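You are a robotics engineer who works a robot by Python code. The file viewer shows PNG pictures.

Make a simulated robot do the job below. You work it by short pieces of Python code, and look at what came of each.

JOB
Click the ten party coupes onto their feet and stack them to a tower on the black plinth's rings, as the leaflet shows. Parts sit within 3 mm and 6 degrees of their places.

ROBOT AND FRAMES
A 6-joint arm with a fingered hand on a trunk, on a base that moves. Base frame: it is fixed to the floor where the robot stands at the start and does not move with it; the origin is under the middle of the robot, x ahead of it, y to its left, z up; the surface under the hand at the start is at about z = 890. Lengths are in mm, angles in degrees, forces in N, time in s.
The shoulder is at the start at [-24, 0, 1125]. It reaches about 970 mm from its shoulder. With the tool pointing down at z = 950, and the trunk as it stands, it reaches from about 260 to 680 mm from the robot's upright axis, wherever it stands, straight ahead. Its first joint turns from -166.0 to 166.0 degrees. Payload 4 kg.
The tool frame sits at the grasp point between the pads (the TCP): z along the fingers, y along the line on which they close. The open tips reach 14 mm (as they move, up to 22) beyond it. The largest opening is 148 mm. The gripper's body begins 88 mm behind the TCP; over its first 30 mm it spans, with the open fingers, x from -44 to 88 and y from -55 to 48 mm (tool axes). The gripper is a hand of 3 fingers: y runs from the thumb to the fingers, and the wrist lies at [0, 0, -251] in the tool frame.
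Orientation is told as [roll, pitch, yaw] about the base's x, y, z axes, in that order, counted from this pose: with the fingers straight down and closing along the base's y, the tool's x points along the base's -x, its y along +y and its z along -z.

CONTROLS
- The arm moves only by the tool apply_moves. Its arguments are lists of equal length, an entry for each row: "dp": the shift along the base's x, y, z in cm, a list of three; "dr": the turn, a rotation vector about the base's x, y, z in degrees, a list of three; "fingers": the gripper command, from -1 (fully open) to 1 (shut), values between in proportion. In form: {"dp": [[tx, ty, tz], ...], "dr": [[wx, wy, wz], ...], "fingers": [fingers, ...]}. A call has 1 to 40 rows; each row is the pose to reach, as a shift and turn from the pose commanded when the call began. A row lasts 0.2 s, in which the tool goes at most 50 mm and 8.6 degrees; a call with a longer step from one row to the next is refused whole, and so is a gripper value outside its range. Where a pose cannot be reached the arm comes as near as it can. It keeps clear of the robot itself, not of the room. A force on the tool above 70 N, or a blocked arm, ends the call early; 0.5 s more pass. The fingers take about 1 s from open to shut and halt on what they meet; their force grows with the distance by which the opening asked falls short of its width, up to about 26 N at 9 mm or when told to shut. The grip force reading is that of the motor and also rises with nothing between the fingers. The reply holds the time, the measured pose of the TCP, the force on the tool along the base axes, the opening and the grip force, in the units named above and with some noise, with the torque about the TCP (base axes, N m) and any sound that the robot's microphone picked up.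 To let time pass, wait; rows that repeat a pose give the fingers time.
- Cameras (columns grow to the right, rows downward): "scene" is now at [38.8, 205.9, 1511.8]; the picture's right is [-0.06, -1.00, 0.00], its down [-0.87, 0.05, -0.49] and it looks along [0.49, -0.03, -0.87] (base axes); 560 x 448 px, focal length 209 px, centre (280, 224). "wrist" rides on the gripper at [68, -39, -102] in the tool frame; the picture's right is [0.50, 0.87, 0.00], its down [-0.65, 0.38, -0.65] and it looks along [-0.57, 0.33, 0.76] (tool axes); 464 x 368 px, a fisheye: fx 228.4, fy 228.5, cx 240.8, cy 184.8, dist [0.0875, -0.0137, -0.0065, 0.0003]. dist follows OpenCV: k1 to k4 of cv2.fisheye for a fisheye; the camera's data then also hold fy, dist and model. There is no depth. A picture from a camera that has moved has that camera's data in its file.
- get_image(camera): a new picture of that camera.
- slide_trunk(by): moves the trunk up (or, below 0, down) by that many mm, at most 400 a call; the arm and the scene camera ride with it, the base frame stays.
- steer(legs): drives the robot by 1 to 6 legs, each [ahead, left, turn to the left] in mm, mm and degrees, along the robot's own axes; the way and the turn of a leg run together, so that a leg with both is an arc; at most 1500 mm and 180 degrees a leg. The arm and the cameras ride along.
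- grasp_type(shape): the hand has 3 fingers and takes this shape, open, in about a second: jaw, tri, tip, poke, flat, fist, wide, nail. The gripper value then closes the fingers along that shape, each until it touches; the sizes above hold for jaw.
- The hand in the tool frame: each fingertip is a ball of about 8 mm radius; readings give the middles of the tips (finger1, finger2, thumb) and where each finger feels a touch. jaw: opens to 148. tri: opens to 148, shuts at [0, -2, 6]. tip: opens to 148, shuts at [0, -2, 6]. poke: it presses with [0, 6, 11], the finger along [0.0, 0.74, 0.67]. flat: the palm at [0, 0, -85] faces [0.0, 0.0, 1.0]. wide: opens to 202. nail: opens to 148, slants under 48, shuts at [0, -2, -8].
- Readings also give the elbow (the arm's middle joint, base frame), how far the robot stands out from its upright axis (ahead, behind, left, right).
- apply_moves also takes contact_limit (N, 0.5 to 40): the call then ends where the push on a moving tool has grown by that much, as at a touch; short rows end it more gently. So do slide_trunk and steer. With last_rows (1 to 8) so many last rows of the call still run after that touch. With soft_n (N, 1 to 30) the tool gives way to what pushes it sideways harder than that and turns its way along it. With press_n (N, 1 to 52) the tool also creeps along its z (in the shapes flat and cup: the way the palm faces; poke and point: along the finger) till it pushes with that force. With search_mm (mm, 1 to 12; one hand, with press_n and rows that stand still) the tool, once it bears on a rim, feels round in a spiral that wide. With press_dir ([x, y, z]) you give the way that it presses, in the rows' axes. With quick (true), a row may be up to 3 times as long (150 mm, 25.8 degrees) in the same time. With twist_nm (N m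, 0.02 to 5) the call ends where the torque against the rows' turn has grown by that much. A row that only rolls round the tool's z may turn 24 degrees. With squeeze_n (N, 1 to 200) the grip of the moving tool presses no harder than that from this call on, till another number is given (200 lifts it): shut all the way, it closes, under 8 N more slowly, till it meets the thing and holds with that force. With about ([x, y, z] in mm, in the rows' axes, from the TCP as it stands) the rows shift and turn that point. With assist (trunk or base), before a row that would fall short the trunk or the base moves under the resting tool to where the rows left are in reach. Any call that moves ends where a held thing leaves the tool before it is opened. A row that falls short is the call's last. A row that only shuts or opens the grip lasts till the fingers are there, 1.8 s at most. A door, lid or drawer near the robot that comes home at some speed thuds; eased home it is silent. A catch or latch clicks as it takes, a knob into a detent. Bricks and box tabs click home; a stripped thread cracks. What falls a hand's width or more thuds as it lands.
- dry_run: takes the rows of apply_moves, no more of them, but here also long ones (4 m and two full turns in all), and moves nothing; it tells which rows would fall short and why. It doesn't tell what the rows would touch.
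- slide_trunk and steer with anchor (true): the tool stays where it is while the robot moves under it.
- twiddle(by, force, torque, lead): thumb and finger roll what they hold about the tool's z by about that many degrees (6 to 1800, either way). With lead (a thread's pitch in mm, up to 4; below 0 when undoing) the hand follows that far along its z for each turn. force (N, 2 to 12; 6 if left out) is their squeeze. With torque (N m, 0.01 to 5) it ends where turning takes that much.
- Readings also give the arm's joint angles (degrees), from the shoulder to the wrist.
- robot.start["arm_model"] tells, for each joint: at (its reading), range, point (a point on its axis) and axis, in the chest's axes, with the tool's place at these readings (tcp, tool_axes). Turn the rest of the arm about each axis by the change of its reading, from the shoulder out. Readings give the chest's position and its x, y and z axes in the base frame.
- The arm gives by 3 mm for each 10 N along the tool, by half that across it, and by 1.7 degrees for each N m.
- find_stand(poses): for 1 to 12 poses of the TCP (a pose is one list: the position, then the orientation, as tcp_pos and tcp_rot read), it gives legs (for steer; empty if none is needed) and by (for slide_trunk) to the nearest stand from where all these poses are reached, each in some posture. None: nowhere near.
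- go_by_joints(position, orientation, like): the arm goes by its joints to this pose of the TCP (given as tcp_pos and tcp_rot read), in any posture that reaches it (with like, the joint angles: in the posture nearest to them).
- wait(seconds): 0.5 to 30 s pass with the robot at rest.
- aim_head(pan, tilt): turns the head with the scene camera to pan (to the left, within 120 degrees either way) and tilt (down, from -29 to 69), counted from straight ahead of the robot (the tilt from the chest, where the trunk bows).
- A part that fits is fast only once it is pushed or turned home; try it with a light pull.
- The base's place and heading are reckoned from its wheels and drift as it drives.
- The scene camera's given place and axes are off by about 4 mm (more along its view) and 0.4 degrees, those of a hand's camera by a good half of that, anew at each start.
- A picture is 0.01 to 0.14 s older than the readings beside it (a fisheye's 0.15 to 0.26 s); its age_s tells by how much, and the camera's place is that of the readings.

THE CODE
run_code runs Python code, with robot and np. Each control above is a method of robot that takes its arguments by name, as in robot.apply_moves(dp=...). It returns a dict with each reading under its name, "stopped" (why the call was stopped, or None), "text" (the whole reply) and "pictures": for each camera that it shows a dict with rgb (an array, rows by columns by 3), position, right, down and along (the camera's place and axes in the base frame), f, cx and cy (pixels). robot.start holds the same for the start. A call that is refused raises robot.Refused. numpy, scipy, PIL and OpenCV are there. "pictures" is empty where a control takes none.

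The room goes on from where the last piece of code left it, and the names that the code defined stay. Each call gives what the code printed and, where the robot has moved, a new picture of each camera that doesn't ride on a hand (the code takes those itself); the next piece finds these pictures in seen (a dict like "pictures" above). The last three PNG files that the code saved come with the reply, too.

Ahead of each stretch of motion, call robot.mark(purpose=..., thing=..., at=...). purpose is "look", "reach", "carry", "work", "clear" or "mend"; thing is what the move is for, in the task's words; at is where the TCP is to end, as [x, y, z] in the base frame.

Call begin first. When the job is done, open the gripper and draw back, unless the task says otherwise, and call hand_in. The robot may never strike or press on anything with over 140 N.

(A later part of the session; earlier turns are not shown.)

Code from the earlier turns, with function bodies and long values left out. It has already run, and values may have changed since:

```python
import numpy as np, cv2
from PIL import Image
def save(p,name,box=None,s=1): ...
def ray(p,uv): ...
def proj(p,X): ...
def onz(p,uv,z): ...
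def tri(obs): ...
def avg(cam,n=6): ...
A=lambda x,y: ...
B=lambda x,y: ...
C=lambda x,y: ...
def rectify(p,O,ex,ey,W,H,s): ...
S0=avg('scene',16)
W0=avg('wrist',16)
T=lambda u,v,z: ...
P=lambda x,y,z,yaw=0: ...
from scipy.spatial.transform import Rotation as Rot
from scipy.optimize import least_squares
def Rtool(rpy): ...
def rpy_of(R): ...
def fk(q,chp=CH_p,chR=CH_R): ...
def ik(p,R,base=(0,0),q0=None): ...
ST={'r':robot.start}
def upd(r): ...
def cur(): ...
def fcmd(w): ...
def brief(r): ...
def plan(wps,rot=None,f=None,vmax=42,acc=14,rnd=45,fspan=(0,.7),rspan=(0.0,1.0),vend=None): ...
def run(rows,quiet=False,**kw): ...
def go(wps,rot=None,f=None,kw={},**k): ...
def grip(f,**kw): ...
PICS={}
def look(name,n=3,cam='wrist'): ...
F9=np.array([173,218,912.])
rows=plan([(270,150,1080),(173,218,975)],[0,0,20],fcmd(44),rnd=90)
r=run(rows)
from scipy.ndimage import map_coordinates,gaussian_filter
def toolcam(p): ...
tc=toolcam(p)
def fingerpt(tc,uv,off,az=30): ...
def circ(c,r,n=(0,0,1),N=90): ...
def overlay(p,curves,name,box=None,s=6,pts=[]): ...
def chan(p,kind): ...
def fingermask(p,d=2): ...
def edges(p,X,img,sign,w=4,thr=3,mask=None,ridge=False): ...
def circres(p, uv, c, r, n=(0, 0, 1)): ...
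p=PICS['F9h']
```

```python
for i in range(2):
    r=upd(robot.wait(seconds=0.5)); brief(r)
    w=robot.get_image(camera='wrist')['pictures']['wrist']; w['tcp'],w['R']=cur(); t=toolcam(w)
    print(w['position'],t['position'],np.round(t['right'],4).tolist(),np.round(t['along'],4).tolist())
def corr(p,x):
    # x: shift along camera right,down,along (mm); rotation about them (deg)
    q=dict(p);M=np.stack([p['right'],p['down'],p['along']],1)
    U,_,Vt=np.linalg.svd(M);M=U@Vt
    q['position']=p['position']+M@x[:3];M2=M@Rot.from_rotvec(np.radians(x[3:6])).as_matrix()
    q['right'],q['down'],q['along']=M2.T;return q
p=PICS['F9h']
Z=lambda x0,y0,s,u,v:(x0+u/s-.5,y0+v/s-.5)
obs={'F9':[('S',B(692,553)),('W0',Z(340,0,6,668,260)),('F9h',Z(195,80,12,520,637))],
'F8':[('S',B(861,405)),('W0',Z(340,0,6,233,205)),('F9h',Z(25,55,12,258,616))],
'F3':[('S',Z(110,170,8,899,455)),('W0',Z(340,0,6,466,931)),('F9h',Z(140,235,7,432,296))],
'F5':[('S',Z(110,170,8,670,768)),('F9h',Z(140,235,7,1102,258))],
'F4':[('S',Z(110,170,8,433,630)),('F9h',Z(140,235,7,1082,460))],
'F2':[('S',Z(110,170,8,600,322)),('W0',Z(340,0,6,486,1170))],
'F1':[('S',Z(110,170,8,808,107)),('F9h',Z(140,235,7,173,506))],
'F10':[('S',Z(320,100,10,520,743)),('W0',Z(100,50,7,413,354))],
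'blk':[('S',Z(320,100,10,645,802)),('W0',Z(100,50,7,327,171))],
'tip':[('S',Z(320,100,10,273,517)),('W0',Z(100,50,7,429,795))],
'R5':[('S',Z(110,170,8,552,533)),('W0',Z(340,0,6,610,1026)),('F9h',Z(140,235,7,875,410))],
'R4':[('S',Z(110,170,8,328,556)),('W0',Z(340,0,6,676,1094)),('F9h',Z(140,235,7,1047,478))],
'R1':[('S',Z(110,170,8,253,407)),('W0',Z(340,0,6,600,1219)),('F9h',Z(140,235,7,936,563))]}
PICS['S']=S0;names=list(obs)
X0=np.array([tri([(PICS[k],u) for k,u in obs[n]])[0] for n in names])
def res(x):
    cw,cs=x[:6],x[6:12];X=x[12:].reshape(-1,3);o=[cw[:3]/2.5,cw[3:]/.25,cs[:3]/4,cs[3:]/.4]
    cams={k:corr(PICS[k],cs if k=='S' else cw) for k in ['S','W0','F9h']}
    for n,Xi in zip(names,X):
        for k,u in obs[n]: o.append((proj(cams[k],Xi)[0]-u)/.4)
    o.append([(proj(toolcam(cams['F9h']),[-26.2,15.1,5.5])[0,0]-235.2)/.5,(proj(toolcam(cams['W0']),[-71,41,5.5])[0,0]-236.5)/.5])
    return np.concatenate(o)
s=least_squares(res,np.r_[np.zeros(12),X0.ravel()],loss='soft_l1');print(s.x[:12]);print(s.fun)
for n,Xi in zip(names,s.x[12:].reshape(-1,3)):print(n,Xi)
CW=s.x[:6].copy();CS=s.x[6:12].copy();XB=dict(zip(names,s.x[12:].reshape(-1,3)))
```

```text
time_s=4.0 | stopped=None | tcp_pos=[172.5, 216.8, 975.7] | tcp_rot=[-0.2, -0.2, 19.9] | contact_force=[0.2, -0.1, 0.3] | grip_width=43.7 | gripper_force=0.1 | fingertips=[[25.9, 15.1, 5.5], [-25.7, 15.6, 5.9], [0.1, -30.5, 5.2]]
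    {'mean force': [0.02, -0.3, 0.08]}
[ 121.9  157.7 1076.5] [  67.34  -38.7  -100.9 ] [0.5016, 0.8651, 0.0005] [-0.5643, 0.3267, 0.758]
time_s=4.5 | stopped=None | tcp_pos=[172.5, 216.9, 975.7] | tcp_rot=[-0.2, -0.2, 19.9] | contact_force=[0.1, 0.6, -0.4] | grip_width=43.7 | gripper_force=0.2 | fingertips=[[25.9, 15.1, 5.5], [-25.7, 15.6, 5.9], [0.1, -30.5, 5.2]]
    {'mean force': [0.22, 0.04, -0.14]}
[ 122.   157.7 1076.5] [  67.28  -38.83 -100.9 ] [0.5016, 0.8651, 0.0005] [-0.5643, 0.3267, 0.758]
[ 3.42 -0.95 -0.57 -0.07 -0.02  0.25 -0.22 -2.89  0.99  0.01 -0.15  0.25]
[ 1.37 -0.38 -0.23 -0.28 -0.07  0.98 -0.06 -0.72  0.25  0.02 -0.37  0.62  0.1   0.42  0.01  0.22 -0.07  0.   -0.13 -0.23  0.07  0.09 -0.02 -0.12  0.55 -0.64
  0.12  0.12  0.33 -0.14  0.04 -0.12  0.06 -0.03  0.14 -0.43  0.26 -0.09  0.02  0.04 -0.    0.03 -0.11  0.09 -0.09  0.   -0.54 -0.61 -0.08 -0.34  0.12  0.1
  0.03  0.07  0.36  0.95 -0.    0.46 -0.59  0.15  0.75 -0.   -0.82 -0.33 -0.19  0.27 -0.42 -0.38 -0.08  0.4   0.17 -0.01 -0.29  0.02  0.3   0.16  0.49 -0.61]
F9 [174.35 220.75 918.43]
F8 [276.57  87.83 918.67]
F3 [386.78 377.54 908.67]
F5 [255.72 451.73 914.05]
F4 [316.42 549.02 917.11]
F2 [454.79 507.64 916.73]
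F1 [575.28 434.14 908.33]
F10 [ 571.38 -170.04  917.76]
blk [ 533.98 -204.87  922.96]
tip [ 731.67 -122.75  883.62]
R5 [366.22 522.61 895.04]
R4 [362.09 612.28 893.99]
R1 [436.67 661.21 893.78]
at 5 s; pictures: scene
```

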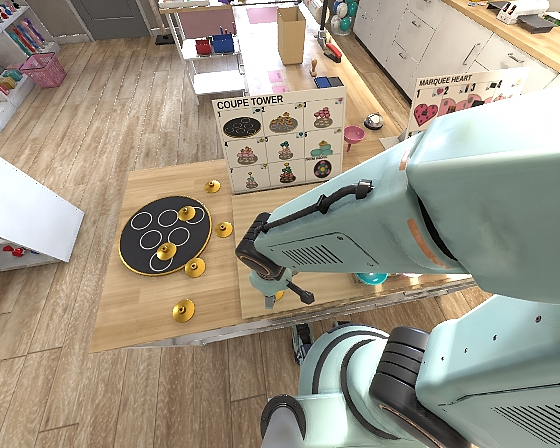

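```python
CAMT=np.array([68,-39,-102.])
_t=toolcam(PICS['F9h']);MT=np.stack([[0.5,0.866,0],[-0.6557,0.3786,-0.6533],[-0.5658,0.3267,0.757]],1)
U,_,Vt=np.linalg.svd(MT);MT=U@Vt
def etool(p):
    M=np.stack([p['right'],p['down'],p['along']],1);U,_,Vt=np.linalg.svd(M);R=U@Vt@MT.T
    return p['position']-R@CAMT,R
p=PICS['F9h'];e,R=etool(p);print(e,rpy_of(R))
tgt=XB['F9']+[0,0,2.0]
d=tgt-e; c,_=cur()
go([c+d*[1,1,.5],c+d],[0,0,20],fcmd(36),vmax=25)
p=look('F9d'); print(etool(p)[0]); 
grip(1,squeeze_n=12)
p=look('F9g'); save(PICS['F9d'],'a.png',(160,100,320,240),6); save(p,'b.png',(160,100,320,240),6); print(ST['r']['text'])
```

```text
[172.8  217.16 974.36] [-0.32 -0.15 20.01]
time_s=5.7 | stopped=None | tcp_pos=[175.6, 222.1, 920.3] | tcp_rot=[0.0, 0.3, 19.8] | contact_force=[-0.6, -0.3, -0.9] | grip_width=35.5 | gripper_force=0.1 | fingertips=[[22.4, 12.7, 5.2], [-22.4, 12.8, 6.4], [-0.6, -26.2, 6.4]]
    {"joints allow a turn about the tool's z of": [220.0, -120.0]}
[174.07 221.99 920.54]
time_s=7.2 | stopped=None | tcp_pos=[174.9, 220.7, 921.8] | tcp_rot=[0.0, 0.3, 19.8] | contact_force=[-1.1, -0.6, 3.1] | grip_width=9.7 | gripper_force=12.2 | fingertips=[[9.7, 6.0, 6.1], [-10.1, 5.8, 5.9], [0.1, -15.5, 5.4]]
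    {'mean force': [-0.1, 0.12, 2.07], 'touch': [[7.2, 2.9, 7.9], [-7.5, 4.5, 9.2], [-0.5, -10.5, 5.8]], "joints allow a turn about the tool's z of": [220.0, -120.0]}
time_s: 7.2
tcp_pos: [174.9, 220.7, 921.8]
tcp_rot: [0.0, 0.3, 19.8]
contact_force: [-1.1, -0.6, 3.1]
mean force: [-0.1, 0.12, 2.07]
wrist_torque: [0.05, -0.01, -0.04]
grip_width: 9.7
gripper_force: 12.2
shape: jaw
fingertips: [[9.7, 6.0, 6.1], [-10.1, 5.8, 5.9], [0.1, -15.5, 5.4]]
touch: [[7.2, 2.9, 7.9], [-7.5, 4.5, 9.2], [-0.5, -10.5, 5.8]]
joint angles: [-49.0, 9.8, 0.0, 142.9, -14.2, 23.2, -48.0]
elbow: [87.4, 76.0, 1474.9]
joints allow a turn about the tool's z of: [220.0, -120.0]
trunk travel left (down, up): [-275.0, 42.0]
robot x, y, heading: [1.0, 1.4, -0.2]
stands out: [260.0, 278.0, 338.0, 260.0]
chest position: [-54.6, -0.2, 1129.5]
chest axes: [[0.9912, 0.0, -0.1322], [0.0, 1.0, 0.0002], [0.1322, -0.0002, 0.9912]]
head pan, tilt: [-3.6, 60.6]
at 7 s; pictures: scene, a.png, b.png
```

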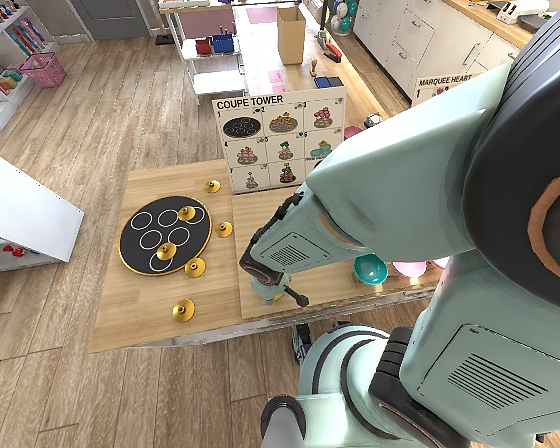

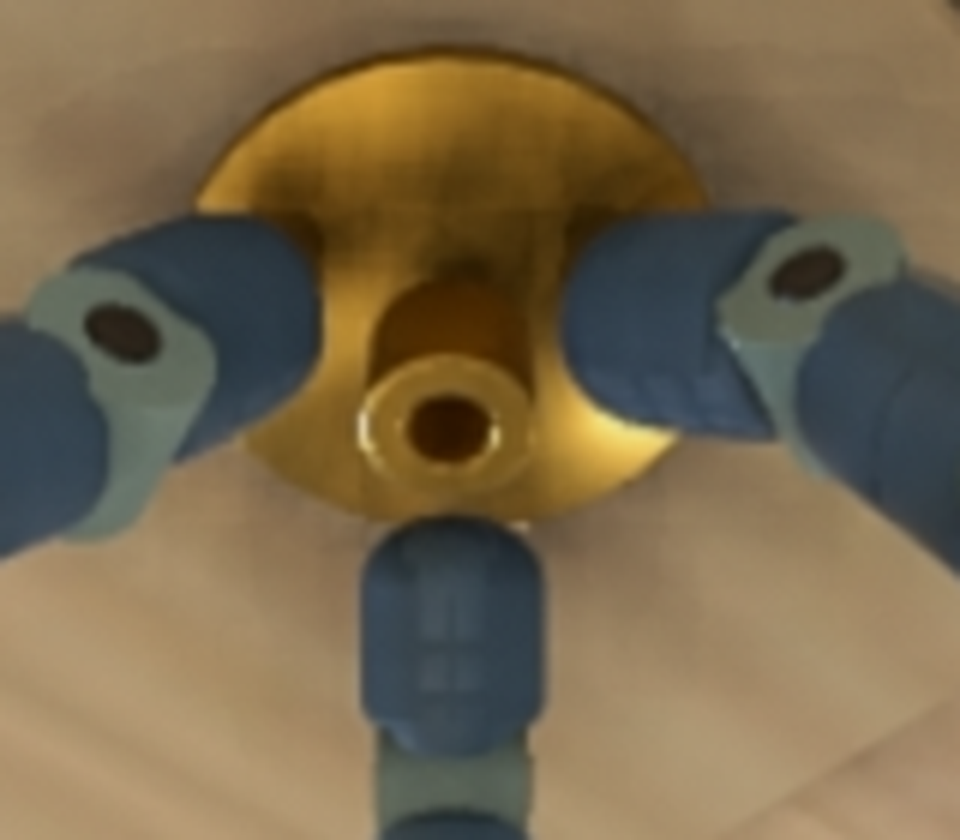

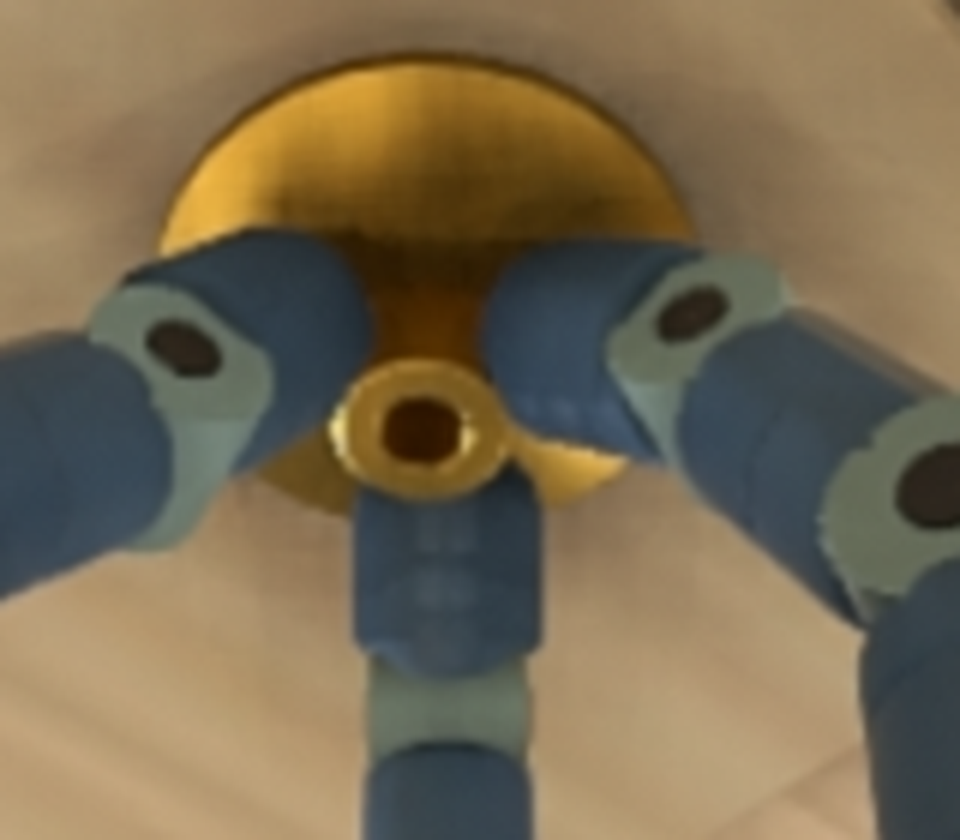

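```python
robot.mark(purpose='carry',thing='foot',at=[436,661,921])
c,_=cur()
go([c+[0,0,40],(250,270,1000)],[0,0,25])
p=look('F9l'); print(etool(p)[0])
r=upd(robot.steer(legs=[[-19,157,0]])); print(r['text'])
p=look('B0'); print(etool(p)[0]); save(p,'a.png',None,3)
S1=avg('scene',8);PICS['S1']=S1; print(S1['position'])
```

```text
time_s=9.1 | stopped=None | tcp_pos=[249.6, 270.2, 998.8] | tcp_rot=[-0.1, -0.1, 25.1] | contact_force=[0.2, 0.5, 0.3] | grip_width=9.7 | gripper_force=11.9 | fingertips=[[9.7, 6.0, 6.1], [-10.4, 6.0, 6.4], [0.1, -15.5, 5.4]]
    {'touch': [[5.2, 2.9, 6.9], [-4.5, 3.9, 6.8], [-1.3, -9.9, 6.2]], "joints allow a turn about the tool's z of": [230.0, -110.0]}
[248.4  270.18 999.17]
time_s: 11.0
tcp_pos: [229.1, 425.6, 997.6]
tcp_rot: [-0.2, 0.0, 25.0]
contact_force: [-0.5, 0.5, -0.2]
wrist_torque: [-0.02, 0.01, -0.01]
grip_width: 9.7
gripper_force: 11.3
shape: jaw
fingertips: [[9.7, 6.0, 6.1], [-10.4, 6.0, 6.4], [0.1, -15.5, 5.4]]
touch: [[5.5, 3.0, 6.8], [-4.8, 3.8, 7.2], [-0.5, -9.8, 6.2]]
joint angles: [-46.8, 8.3, 0.0, 124.4, -8.4, 42.4, -62.3]
elbow: [67.8, 219.3, 1479.0]
trunk travel left (down, up): [-275.0, 42.0]
robot x, y, heading: [-18.7, 153.1, -0.3]
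stands out: [306.0, 278.0, 340.0, 260.0]
chest position: [-73.8, 157.2, 1129.8]
chest axes: [[0.9913, -0.0039, -0.1317], [0.0038, 1.0, -0.0013], [0.1317, 0.0008, 0.9913]]
head pan, tilt: [-3.5, 60.6]
[229.11 426.55 997.44]
[  19.9  362.9 1511.5]
at 11 s; pictures: scene, a.png
```

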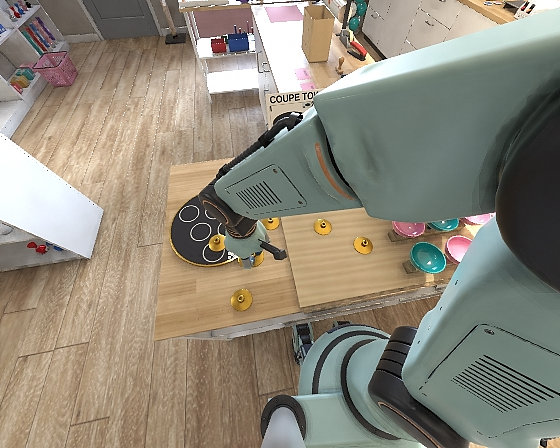

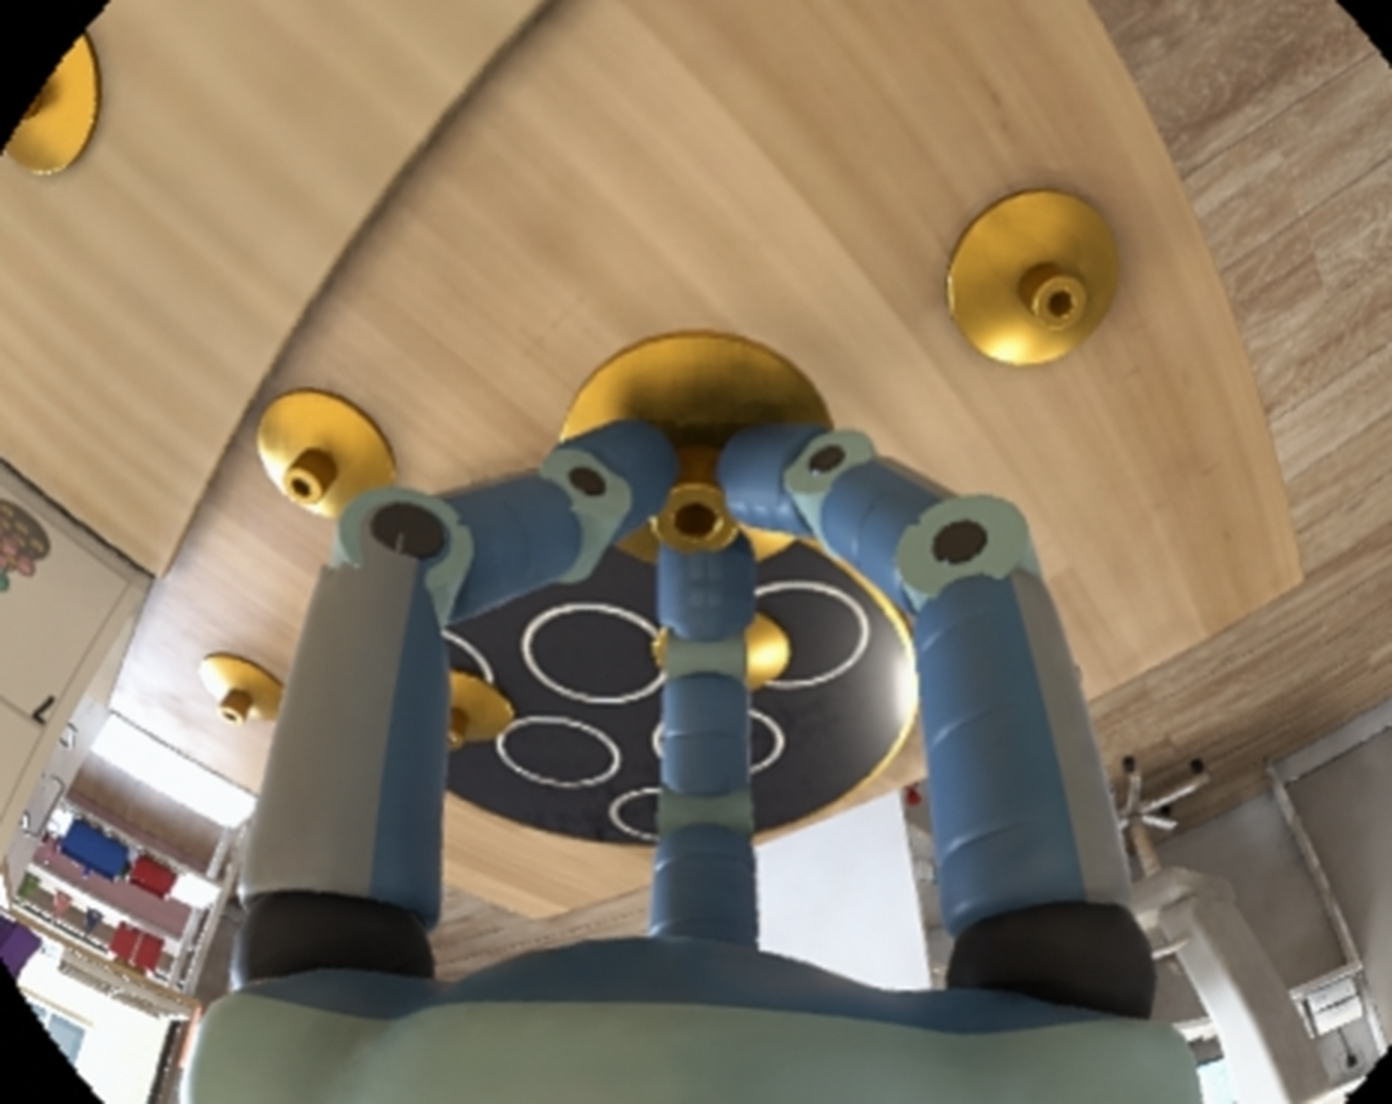

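```python
rows=plan([(400,620,985),(436,661,945)],[0,0,30],rnd=50)
print(robot.dry_run(**rows)['text'])
r=run(rows); print(r['joint angles'],r['chest position'])
p=look('R1h'); print(etool(p)[0],rpy_of(etool(p)[1])); save(p,'a.png',None,3)
```

```text
every row is in reach
fingertips at the last pose, as now bent (base frame): [[426.0, 660.0, 940.0], [444.0, 670.0, 940.0], [445.0, 647.0, 940.0]]
time_s=14.1 | stopped=None | tcp_pos=[438.3, 659.2, 945.1] | tcp_rot=[0.2, -0.1, 29.7] | contact_force=[-0.6, -0.6, -0.7] | grip_width=9.7 | gripper_force=12.2 | fingertips=[[9.7, 6.0, 6.1], [-10.4, 6.0, 6.4], [0.1, -15.5, 5.4]]
    {'touch': [[5.4, 2.9, 6.2], [-6.8, 3.7, 6.2], [-2.1, -9.5, 6.3]], "joints allow a turn about the tool's z of": [240.0, -100.0]}
[-47.4, 59.1, 0.0, 41.5, -5.7, 74.1, -71.3] [-72.6, 155.1, 1129.7]
[438.95 659.84 945.16] [ 0.16 -0.29 29.78]
at 14 s; pictures: scene, a.png
```

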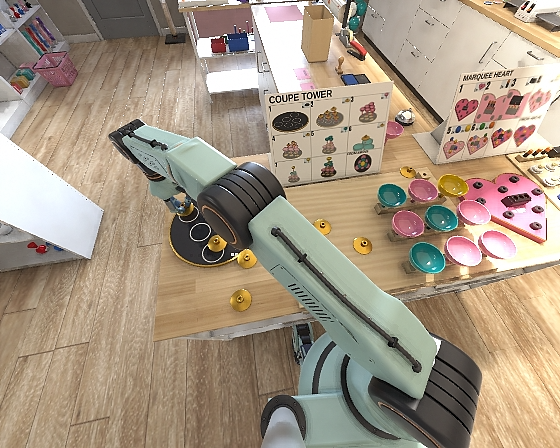

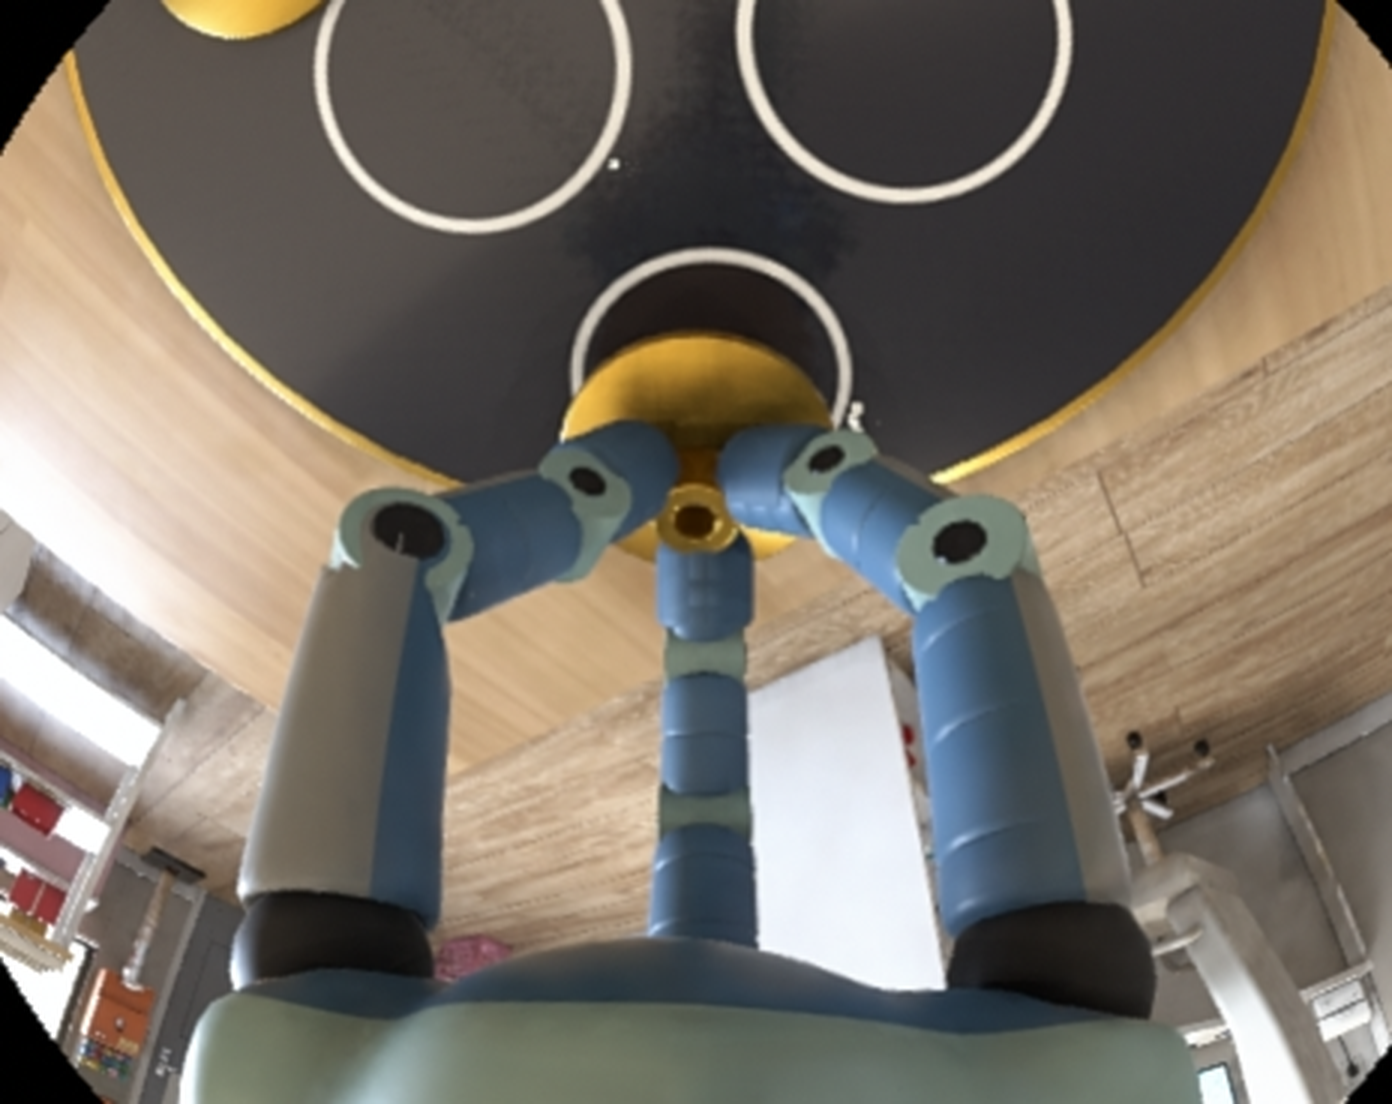

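```python
# ring pattern: R1,R2,R3,R4,R5,R6 in plinth axes (unit pitch)
h=np.sqrt(3)/2
UN=np.array([[h*2/3/2*1,1],[h/3,0],[h/3,-1],[-h/3*1,0.5],[-h/3,-0.5],[0,0]],float)
UN=np.array([[2*h/3,1],[2*h/3,0],[2*h/3,-1],[-h/3,.5],[-h/3,-.5],[-4*h/3,0]])
def ringc(pl):
    a=np.radians(pl[3]);Q=np.array([[np.cos(a),-np.sin(a)],[np.sin(a),np.cos(a)]])
    return np.c_[UN@Q.T*pl[4]+pl[:2],np.full(6,pl[2])]
PL=np.array([388.2,569.5,894,3.4,89.,34.]);print(ringc(PL))
def whiteimg(p):
    I=p['rgb'].astype(float);return I.min(2)-0.8*(I.max(2)-I.min(2))
def ringpts(p,pl,w=4,N=120,which=range(6)):
    img=whiteimg(p);fm=fingermask(p,3) if p.get('model') else None;out={}
    lum=gaussian_filter(p['rgb'].astype(float).max(2),.7)
    for j in which:
        c=ringc(pl)[j];X=circ(c,pl[5],N=N);uv=proj(p,X)
        t=np.roll(uv,-1,0)-np.roll(uv,1,0);t/=np.linalg.norm(t,axis=1,keepdims=True);n=np.stack([t[:,1],-t[:,0]],1)
        hw=np.abs(((proj(p,circ(c,pl[5]+1.4,N=N))-uv)*n).sum(1))
        pts=[]
        for i in range(N):
            W=w+hw[i]+2.5;s=np.arange(-W,W+.01,.2);Q=uv[i]+s[:,None]*n[i]
            if Q.min()<1 or Q[:,0].max()>img.shape[1]-2 or Q[:,1].max()>img.shape[0]-2: continue
            v=map_coordinates(img,[Q[:,1],Q[:,0]],order=1);k=gaussian_filter(v,3).argmax()
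            m=int((hw[i]+1.6)/.2)
            if k-m<0 or k+m>=len(s): continue
            lo_=max(v[k-m],v[k+m])
            if v[k]-lo_<45 or v[k]<95: continue
            vv=v[k-m:k+m+1];th=(v[k]+lo_)/2;ww=np.clip((vv-th)/(v[k]-lo_)*4+.5,0,1)
            q=uv[i]+n[i]*(s[k-m:k+m+1]@ww/ww.sum())
            if fm is not None and q[1]>315: continue
            pts.append(q)
        if len(pts)>5: out[j]=np.array(pts)
    return out
def jit(p,x):
    q=dict(p);q['position']=p['position']+x[:3]
    if len(x)>3:
        Q=Rot.from_rotvec(np.radians(x[3:6])).as_matrix()
        for k in ['right','down','along']: q[k]=Q@p[k]
    return q
def locate(p,pl=None,verbose=True,rot=.15):
    # camera pose refined on the rings
    pl=PL if pl is None else pl;p0=corr(p,CW);x=np.zeros(6)
    for w in [7,3,2]:
        rp=ringpts(jit(p0,x),pl,w);C6=ringc(pl)
        s=least_squares(lambda x:np.concatenate([circres(jit(p0,x),e,C6[j],pl[5])/.5 for j,e in rp.items()]+[x[:3]/3,x[3:]/rot]),x,loss='cauchy');x=s.x
    if verbose: print('locate',x,'n',{j+1:len(e) for j,e in rp.items()},'mad',np.median(abs(s.fun))*.5)
    return jit(p0,x),rp,x
RP={};JX={}
for k in ['B0','R1h']:
    q,RP[k],JX[k]=locate(PICS[k]); overlay(q,[circ(c,PL[5]) for c in ringc(PL)],k+'.png',None,3,pts=np.concatenate(list(RP[k].values())))
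```

```text
[[434.22 661.39 894.  ]
 [439.49 572.55 894.  ]
 [444.77 483.7  894.  ]
 [359.91 612.4  894.  ]
 [365.19 523.55 894.  ]
 [285.61 563.41 894.  ]]
locate [-1.57 -4.47  0.47  0.3   0.15  0.14] n {1: 51, 2: 113, 3: 23, 4: 58, 5: 102, 6: 74} mad 0.3440386539253845
locate [4.77 3.39 0.74 0.06 2.13 0.3 ] n {1: 36, 2: 57, 4: 69} mad 0.16150487991309065
at 14 s; pictures: B0.png, R1h.png
```

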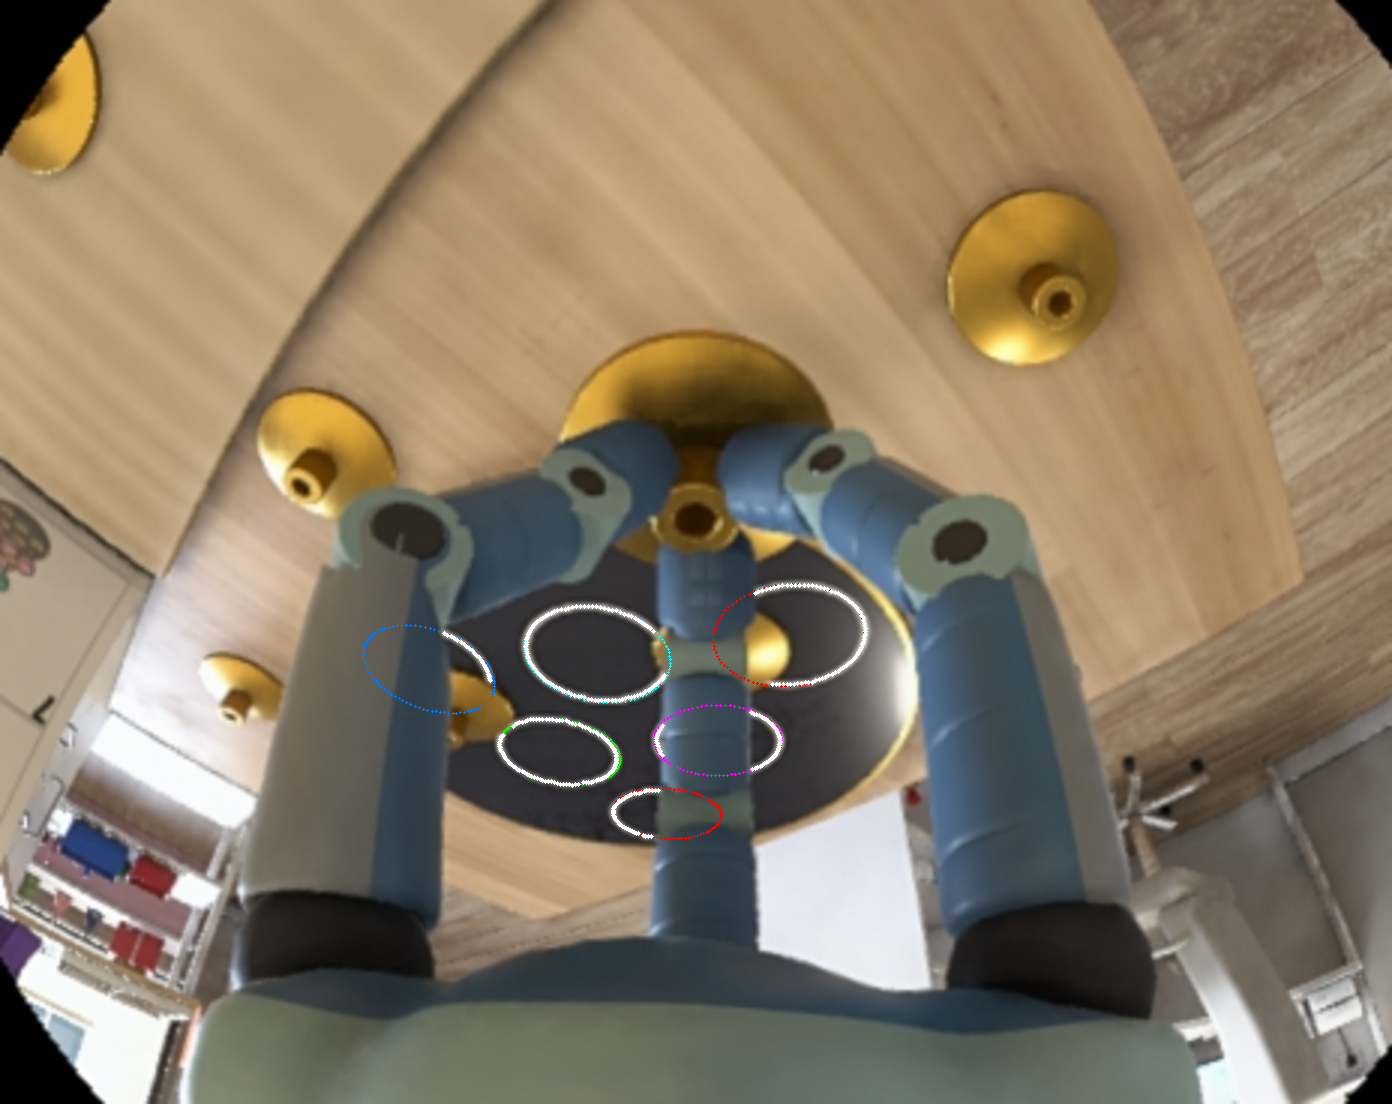

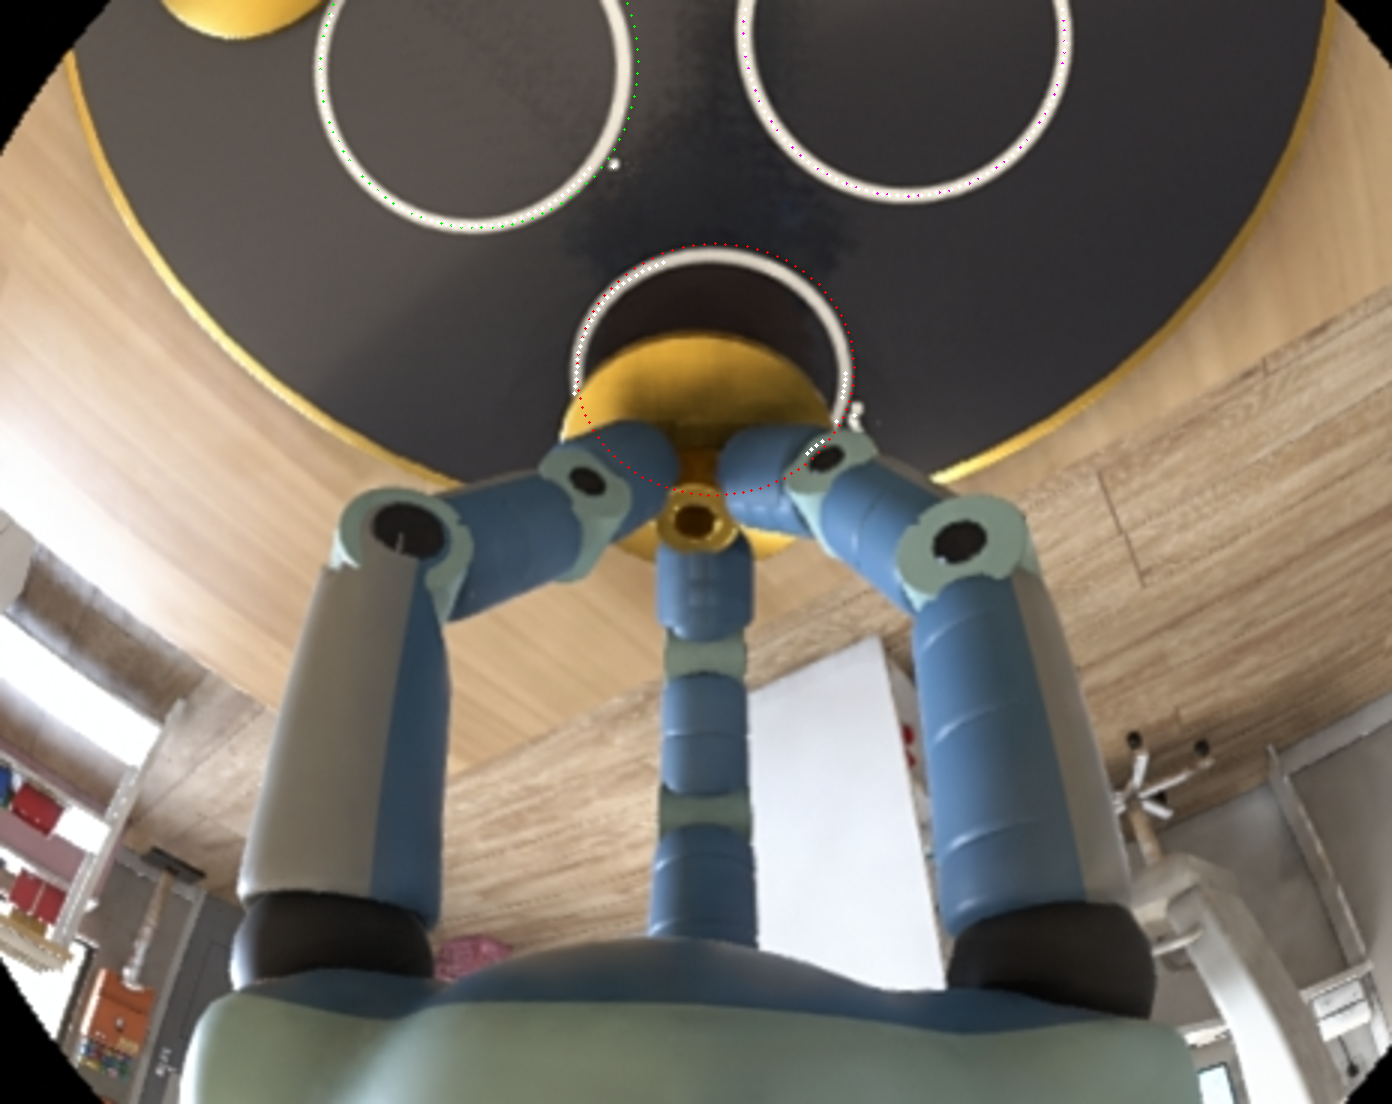

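```python
def fitplinth(keys,pl,ws=(8,3,2)):
    J={k:np.zeros(6) for k in keys}
    for w in ws:
        rp={k:ringpts(jit(corr(PICS[k],CW),J[k]),pl,w) for k in keys}
        def res(x):
            C6=ringc(x[:6]);o=[]
            for i,k in enumerate(keys):
                j=x[6+6*i:12+6*i];q=jit(corr(PICS[k],CW),j)
                o+=[circres(q,e,C6[n],x[5])/.5 for n,e in rp[k].items()]+[j[:3]/.7*np.sqrt(1),j[3:]/.08]
            return np.concatenate(o)
        s=least_squares(res,np.r_[pl,np.concatenate([J[k] for k in keys])],loss='soft_l1')
        pl=s.x[:6];J={k:s.x[6+6*i:12+6*i] for i,k in enumerate(keys)}
        print(pl,np.median(abs(s.fun))*.5)
    print(J);return pl,J
PL,J=fitplinth(['B0','R1h'],np.array([391,572,894,3.4,89.,33.]))
print(ringc(PL))
# scene check of pitch
q=corr(S0,CS);pl=np.array([388.2,569.5,894,3.4,89.,33.])
for it in range(2):
    rp=ringpts(q,pl,2,N=60)
    s=least_squares(lambda x:np.concatenate([circres(q,e,ringc([x[0],x[1],894,x[2],x[3]])[n],x[4]) for n,e in rp.items()]),pl[[0,1,3,4,5]],loss='soft_l1',f_scale=.3);pl[[0,1,3,4,5]]=s.x
print(pl)
k='R1h';q=jit(corr(PICS[k],CW),J[k]);overlay(q,[circ(c,PL[5]) for c in ringc(PL)],'a.png',(90,0,380,200),5)
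```

```text
[388.48 566.59 897.45   3.05  88.3   32.44] 0.062449260990985585
[388.84 567.2  896.94   3.03  88.54  32.52] 0.05954749620694282
[388.86 567.24 896.9    3.02  88.55  32.53] 0.06127501795506981
{'B0': array([ 1.5 , -1.11, -0.03,  0.04, -0.03, -0.02]), 'R1h': array([-1.5 ,  1.11,  0.03,  0.03, -0.  , -0.05])}
[[435.25 658.37 896.9 ]
 [439.92 569.93 896.9 ]
 [444.59 481.5  896.9 ]
 [361.   610.1  896.9 ]
 [365.67 521.67 896.9 ]
 [286.75 561.84 896.9 ]]
[390.67 569.23 894.     3.27  89.37  32.82]
at 14 s; pictures: a.png
```

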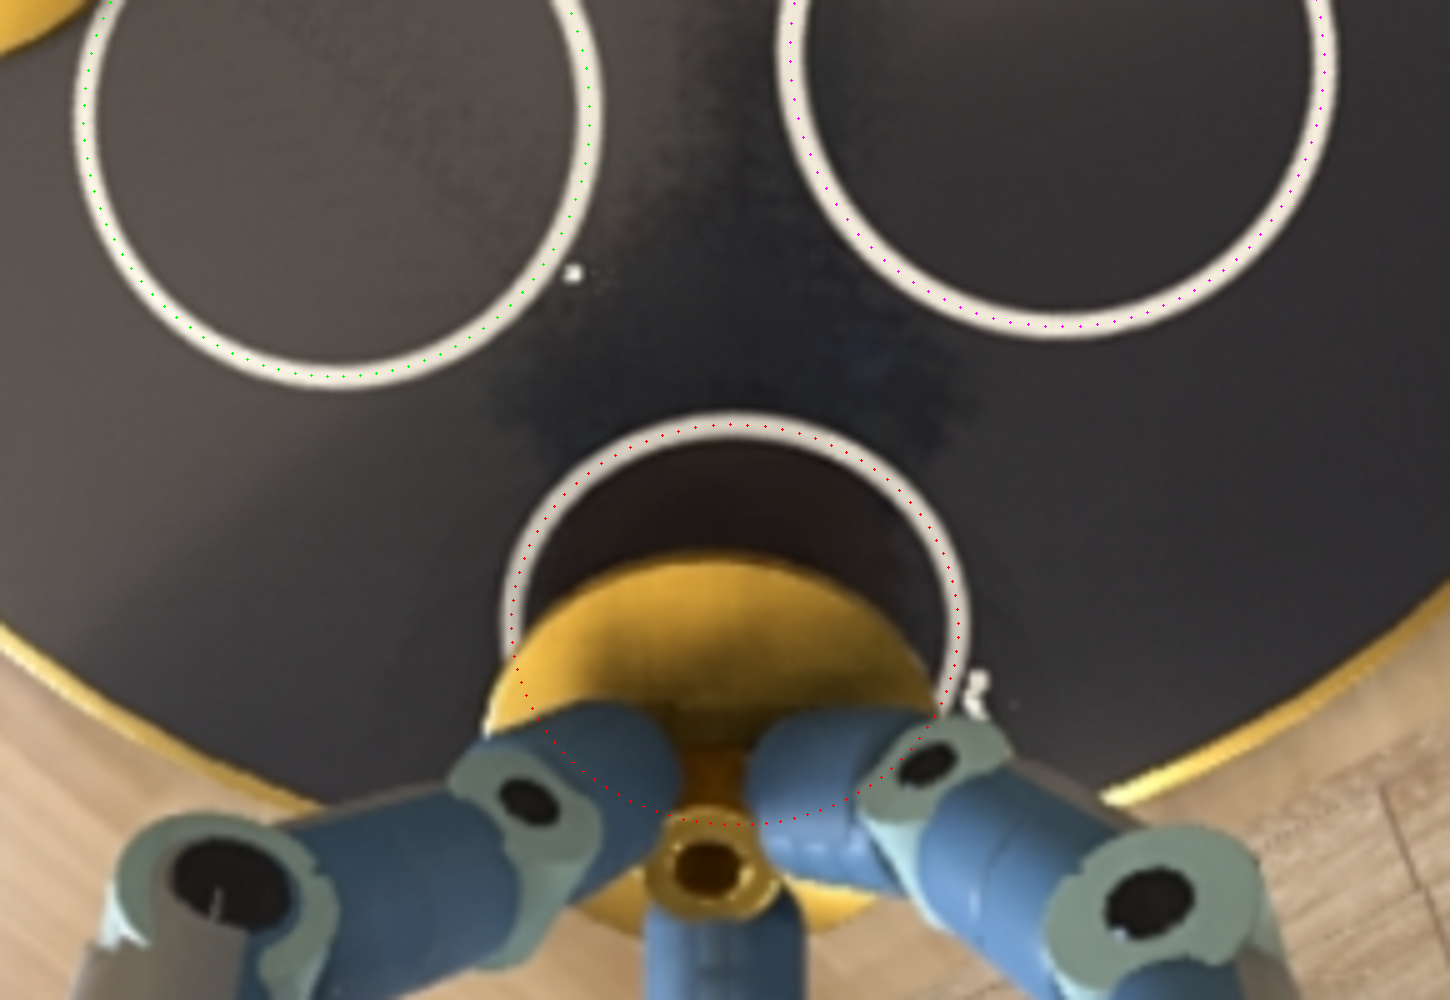

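```python
FT=dict(R=29.5,H=22.5,rh=3.6,t=1.8)
def holept(p,uv0,rad=9):
    I=gaussian_filter(p['rgb'].astype(float)[...,:2].mean(2),.5)
    y,x=np.mgrid[:I.shape[0],:I.shape[1]];m=np.hypot(x-uv0[0],y-uv0[1])<rad*.55
    k=np.argmin(np.where(m,gaussian_filter(I,1.2),999));y0,x0=np.unravel_index(k,I.shape);c=np.array([x0,y0],float)
    for it in range(3):
        pts=[]
        for a in np.linspace(0,2*np.pi,24,endpoint=False):
            s=np.arange(0,rad+2,.1);Q=c+s[:,None]*[np.cos(a),np.sin(a)];v=map_coordinates(I,[Q[:,1],Q[:,0]],order=1)
            hi_=min(v.max(),np.percentile(I[np.hypot(x-c[0],y-c[1])<rad+2],65));th=(v[:8].min()+hi_)/2
            k=np.argmax(v>th)
            if k>0: pts.append(Q[k])
        pts=np.array(pts,np.float32)
        (ex_,ey_),_,_=cv2.fitEllipse(pts);c=np.array([ex_,ey_])
    return c,pts
def nrm(t): n=np.array([np.tan(np.radians(t[0])),np.tan(np.radians(t[1])),1]);return n/np.linalg.norm(n)
def footobs(p,c,t=(0,0),w=4,hole=True,ft=None):
    ft=ft or FT;n=nrm(t);I=p['rgb'].astype(float)
    img=(0.7*I[...,0]+0.3*I[...,1]-I[...,2])/(I[...,0]+45)*100
    X=circ(c+n*ft['t']/2,ft['R']+.3,n,N=100);fm=fingermask(p,2)
    e,ids=edges(p,X,img,-1,w=w,mask=fm,thr=4)
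    spec=cv2.dilate(((I[...,2]>125)&(I[...,0]>235)).astype(np.uint8),np.ones((5,5),np.uint8))>0
    top=c+n*ft['H'];hu=proj(p,top)[0];sc=228/np.linalg.norm(top-p['position'])
    ok=np.array([(not spec[int(round(v)),int(round(u))]) and np.hypot(u-hu[0],v-hu[1])>10*sc for u,v in e],bool)
    e=e[ok] if len(e) else e
    hp=holept(p,hu,5*sc)[0] if hole else None
    return e,hp
def footres(p,c,t,e,hp,ft=None):
    ft=ft or FT;n=nrm(t);o=[]
    if len(e):
        d=ray(p,e);tt=((c-p['position'])@n)/(d@n);X=p['position']+d*tt[:,None]
        near=((X-c)*(d-(d@n)[:,None]*n)).sum(1)<0
        r1=circres(p,e,c,ft['R'],n);r2=circres(p,e,c+n*ft['t'],ft['R'],n)
        o.append(np.where(near,r1,r2)/.5)
    if hp is not None: o.append((proj(p,c+n*ft['H'])[0]-hp)/.15)
    return np.concatenate(o)
def fitfoot(p,c,t=(0,0),st=.01,sz=50,hole=True,ws=(6,3,2),show=None):
    x=np.r_[c,t].astype(float);z0=c[2];t0=np.array(t,float)
    for w in ws:
        e,hp=footobs(p,x[:3],x[3:],w,hole and w<5)
        s=least_squares(lambda x:np.r_[footres(p,x[:3],x[3:],e,hp),(x[3:]-t0)/st,(x[2]-z0)/sz],x,loss='soft_l1');x=s.x
    n=nrm(x[3:]);print('foot',x,'n',len(e),'mad %.2f'%(np.median(abs(s.fun))*.5),'hole',s.fun[-5:-3]*.15)
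    if show:
        b=proj(p,x[:3]+n*8)[0];r=228/np.linalg.norm(x[:3]-p['position'])*42
        overlay(p,[circ(x[:3],FT['R'],n),circ(x[:3]+n*FT['H'],FT['rh'],n,30),circ(x[:3]+n*FT['H'],8,n,40)],show,(b[0]-r,b[1]-r,b[0]+r,b[1]+r),400/r,pts=e)
    return x
qh=corr(PICS['F9h'],CW);qd=corr(PICS['F9d'],CW)
a=fitfoot(qh,np.array([174,221,896.]));b=fitfoot(qd,np.array([174,221,896.]),show='a.png')
fitfoot(qh,np.array([276.5,88,896.]))
qb=jit(corr(PICS['B0'],CW),J['B0'])
f6=fitfoot(qb,onz(qb,C(1033,278),887)[0],show='b.png');f3=fitfoot(qb,onz(qb,C(327,454),887)[0])
q=jit(corr(PICS['R1h'],CW),J['R1h'])
x=fitfoot(q,etool(q)[0]*[1,1,0]+[0,0,920],st=5,show='c.png');print(ringc(PL)[0]-x[:3])
```

```text
foot [173.33 219.85 899.56   0.    -0.  ] n 86 mad 0.14 hole [0.04 0.47]
foot [173.41 221.24 898.71   0.    -0.  ] n 58 mad 0.13 hole [0.04 1.76]
foot [275.26  88.55 898.37   0.     0.  ] n 79 mad 0.14 hole [-0.58  0.25]
foot [137.78 471.19 891.86  -0.    -0.  ] n 85 mad 0.09 hole [0.8  0.58]
foot [384.61 378.25 888.43   0.     0.  ] n 53 mad 0.20 hole [-0.23  0.08]
foot [439.53 660.88 922.88  -0.98  -2.49] n 45 mad 0.20 hole [-0.1   0.04]
[ -4.28  -2.51 -25.98]
at 14 s; pictures: a.png, b.png, c.png
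```

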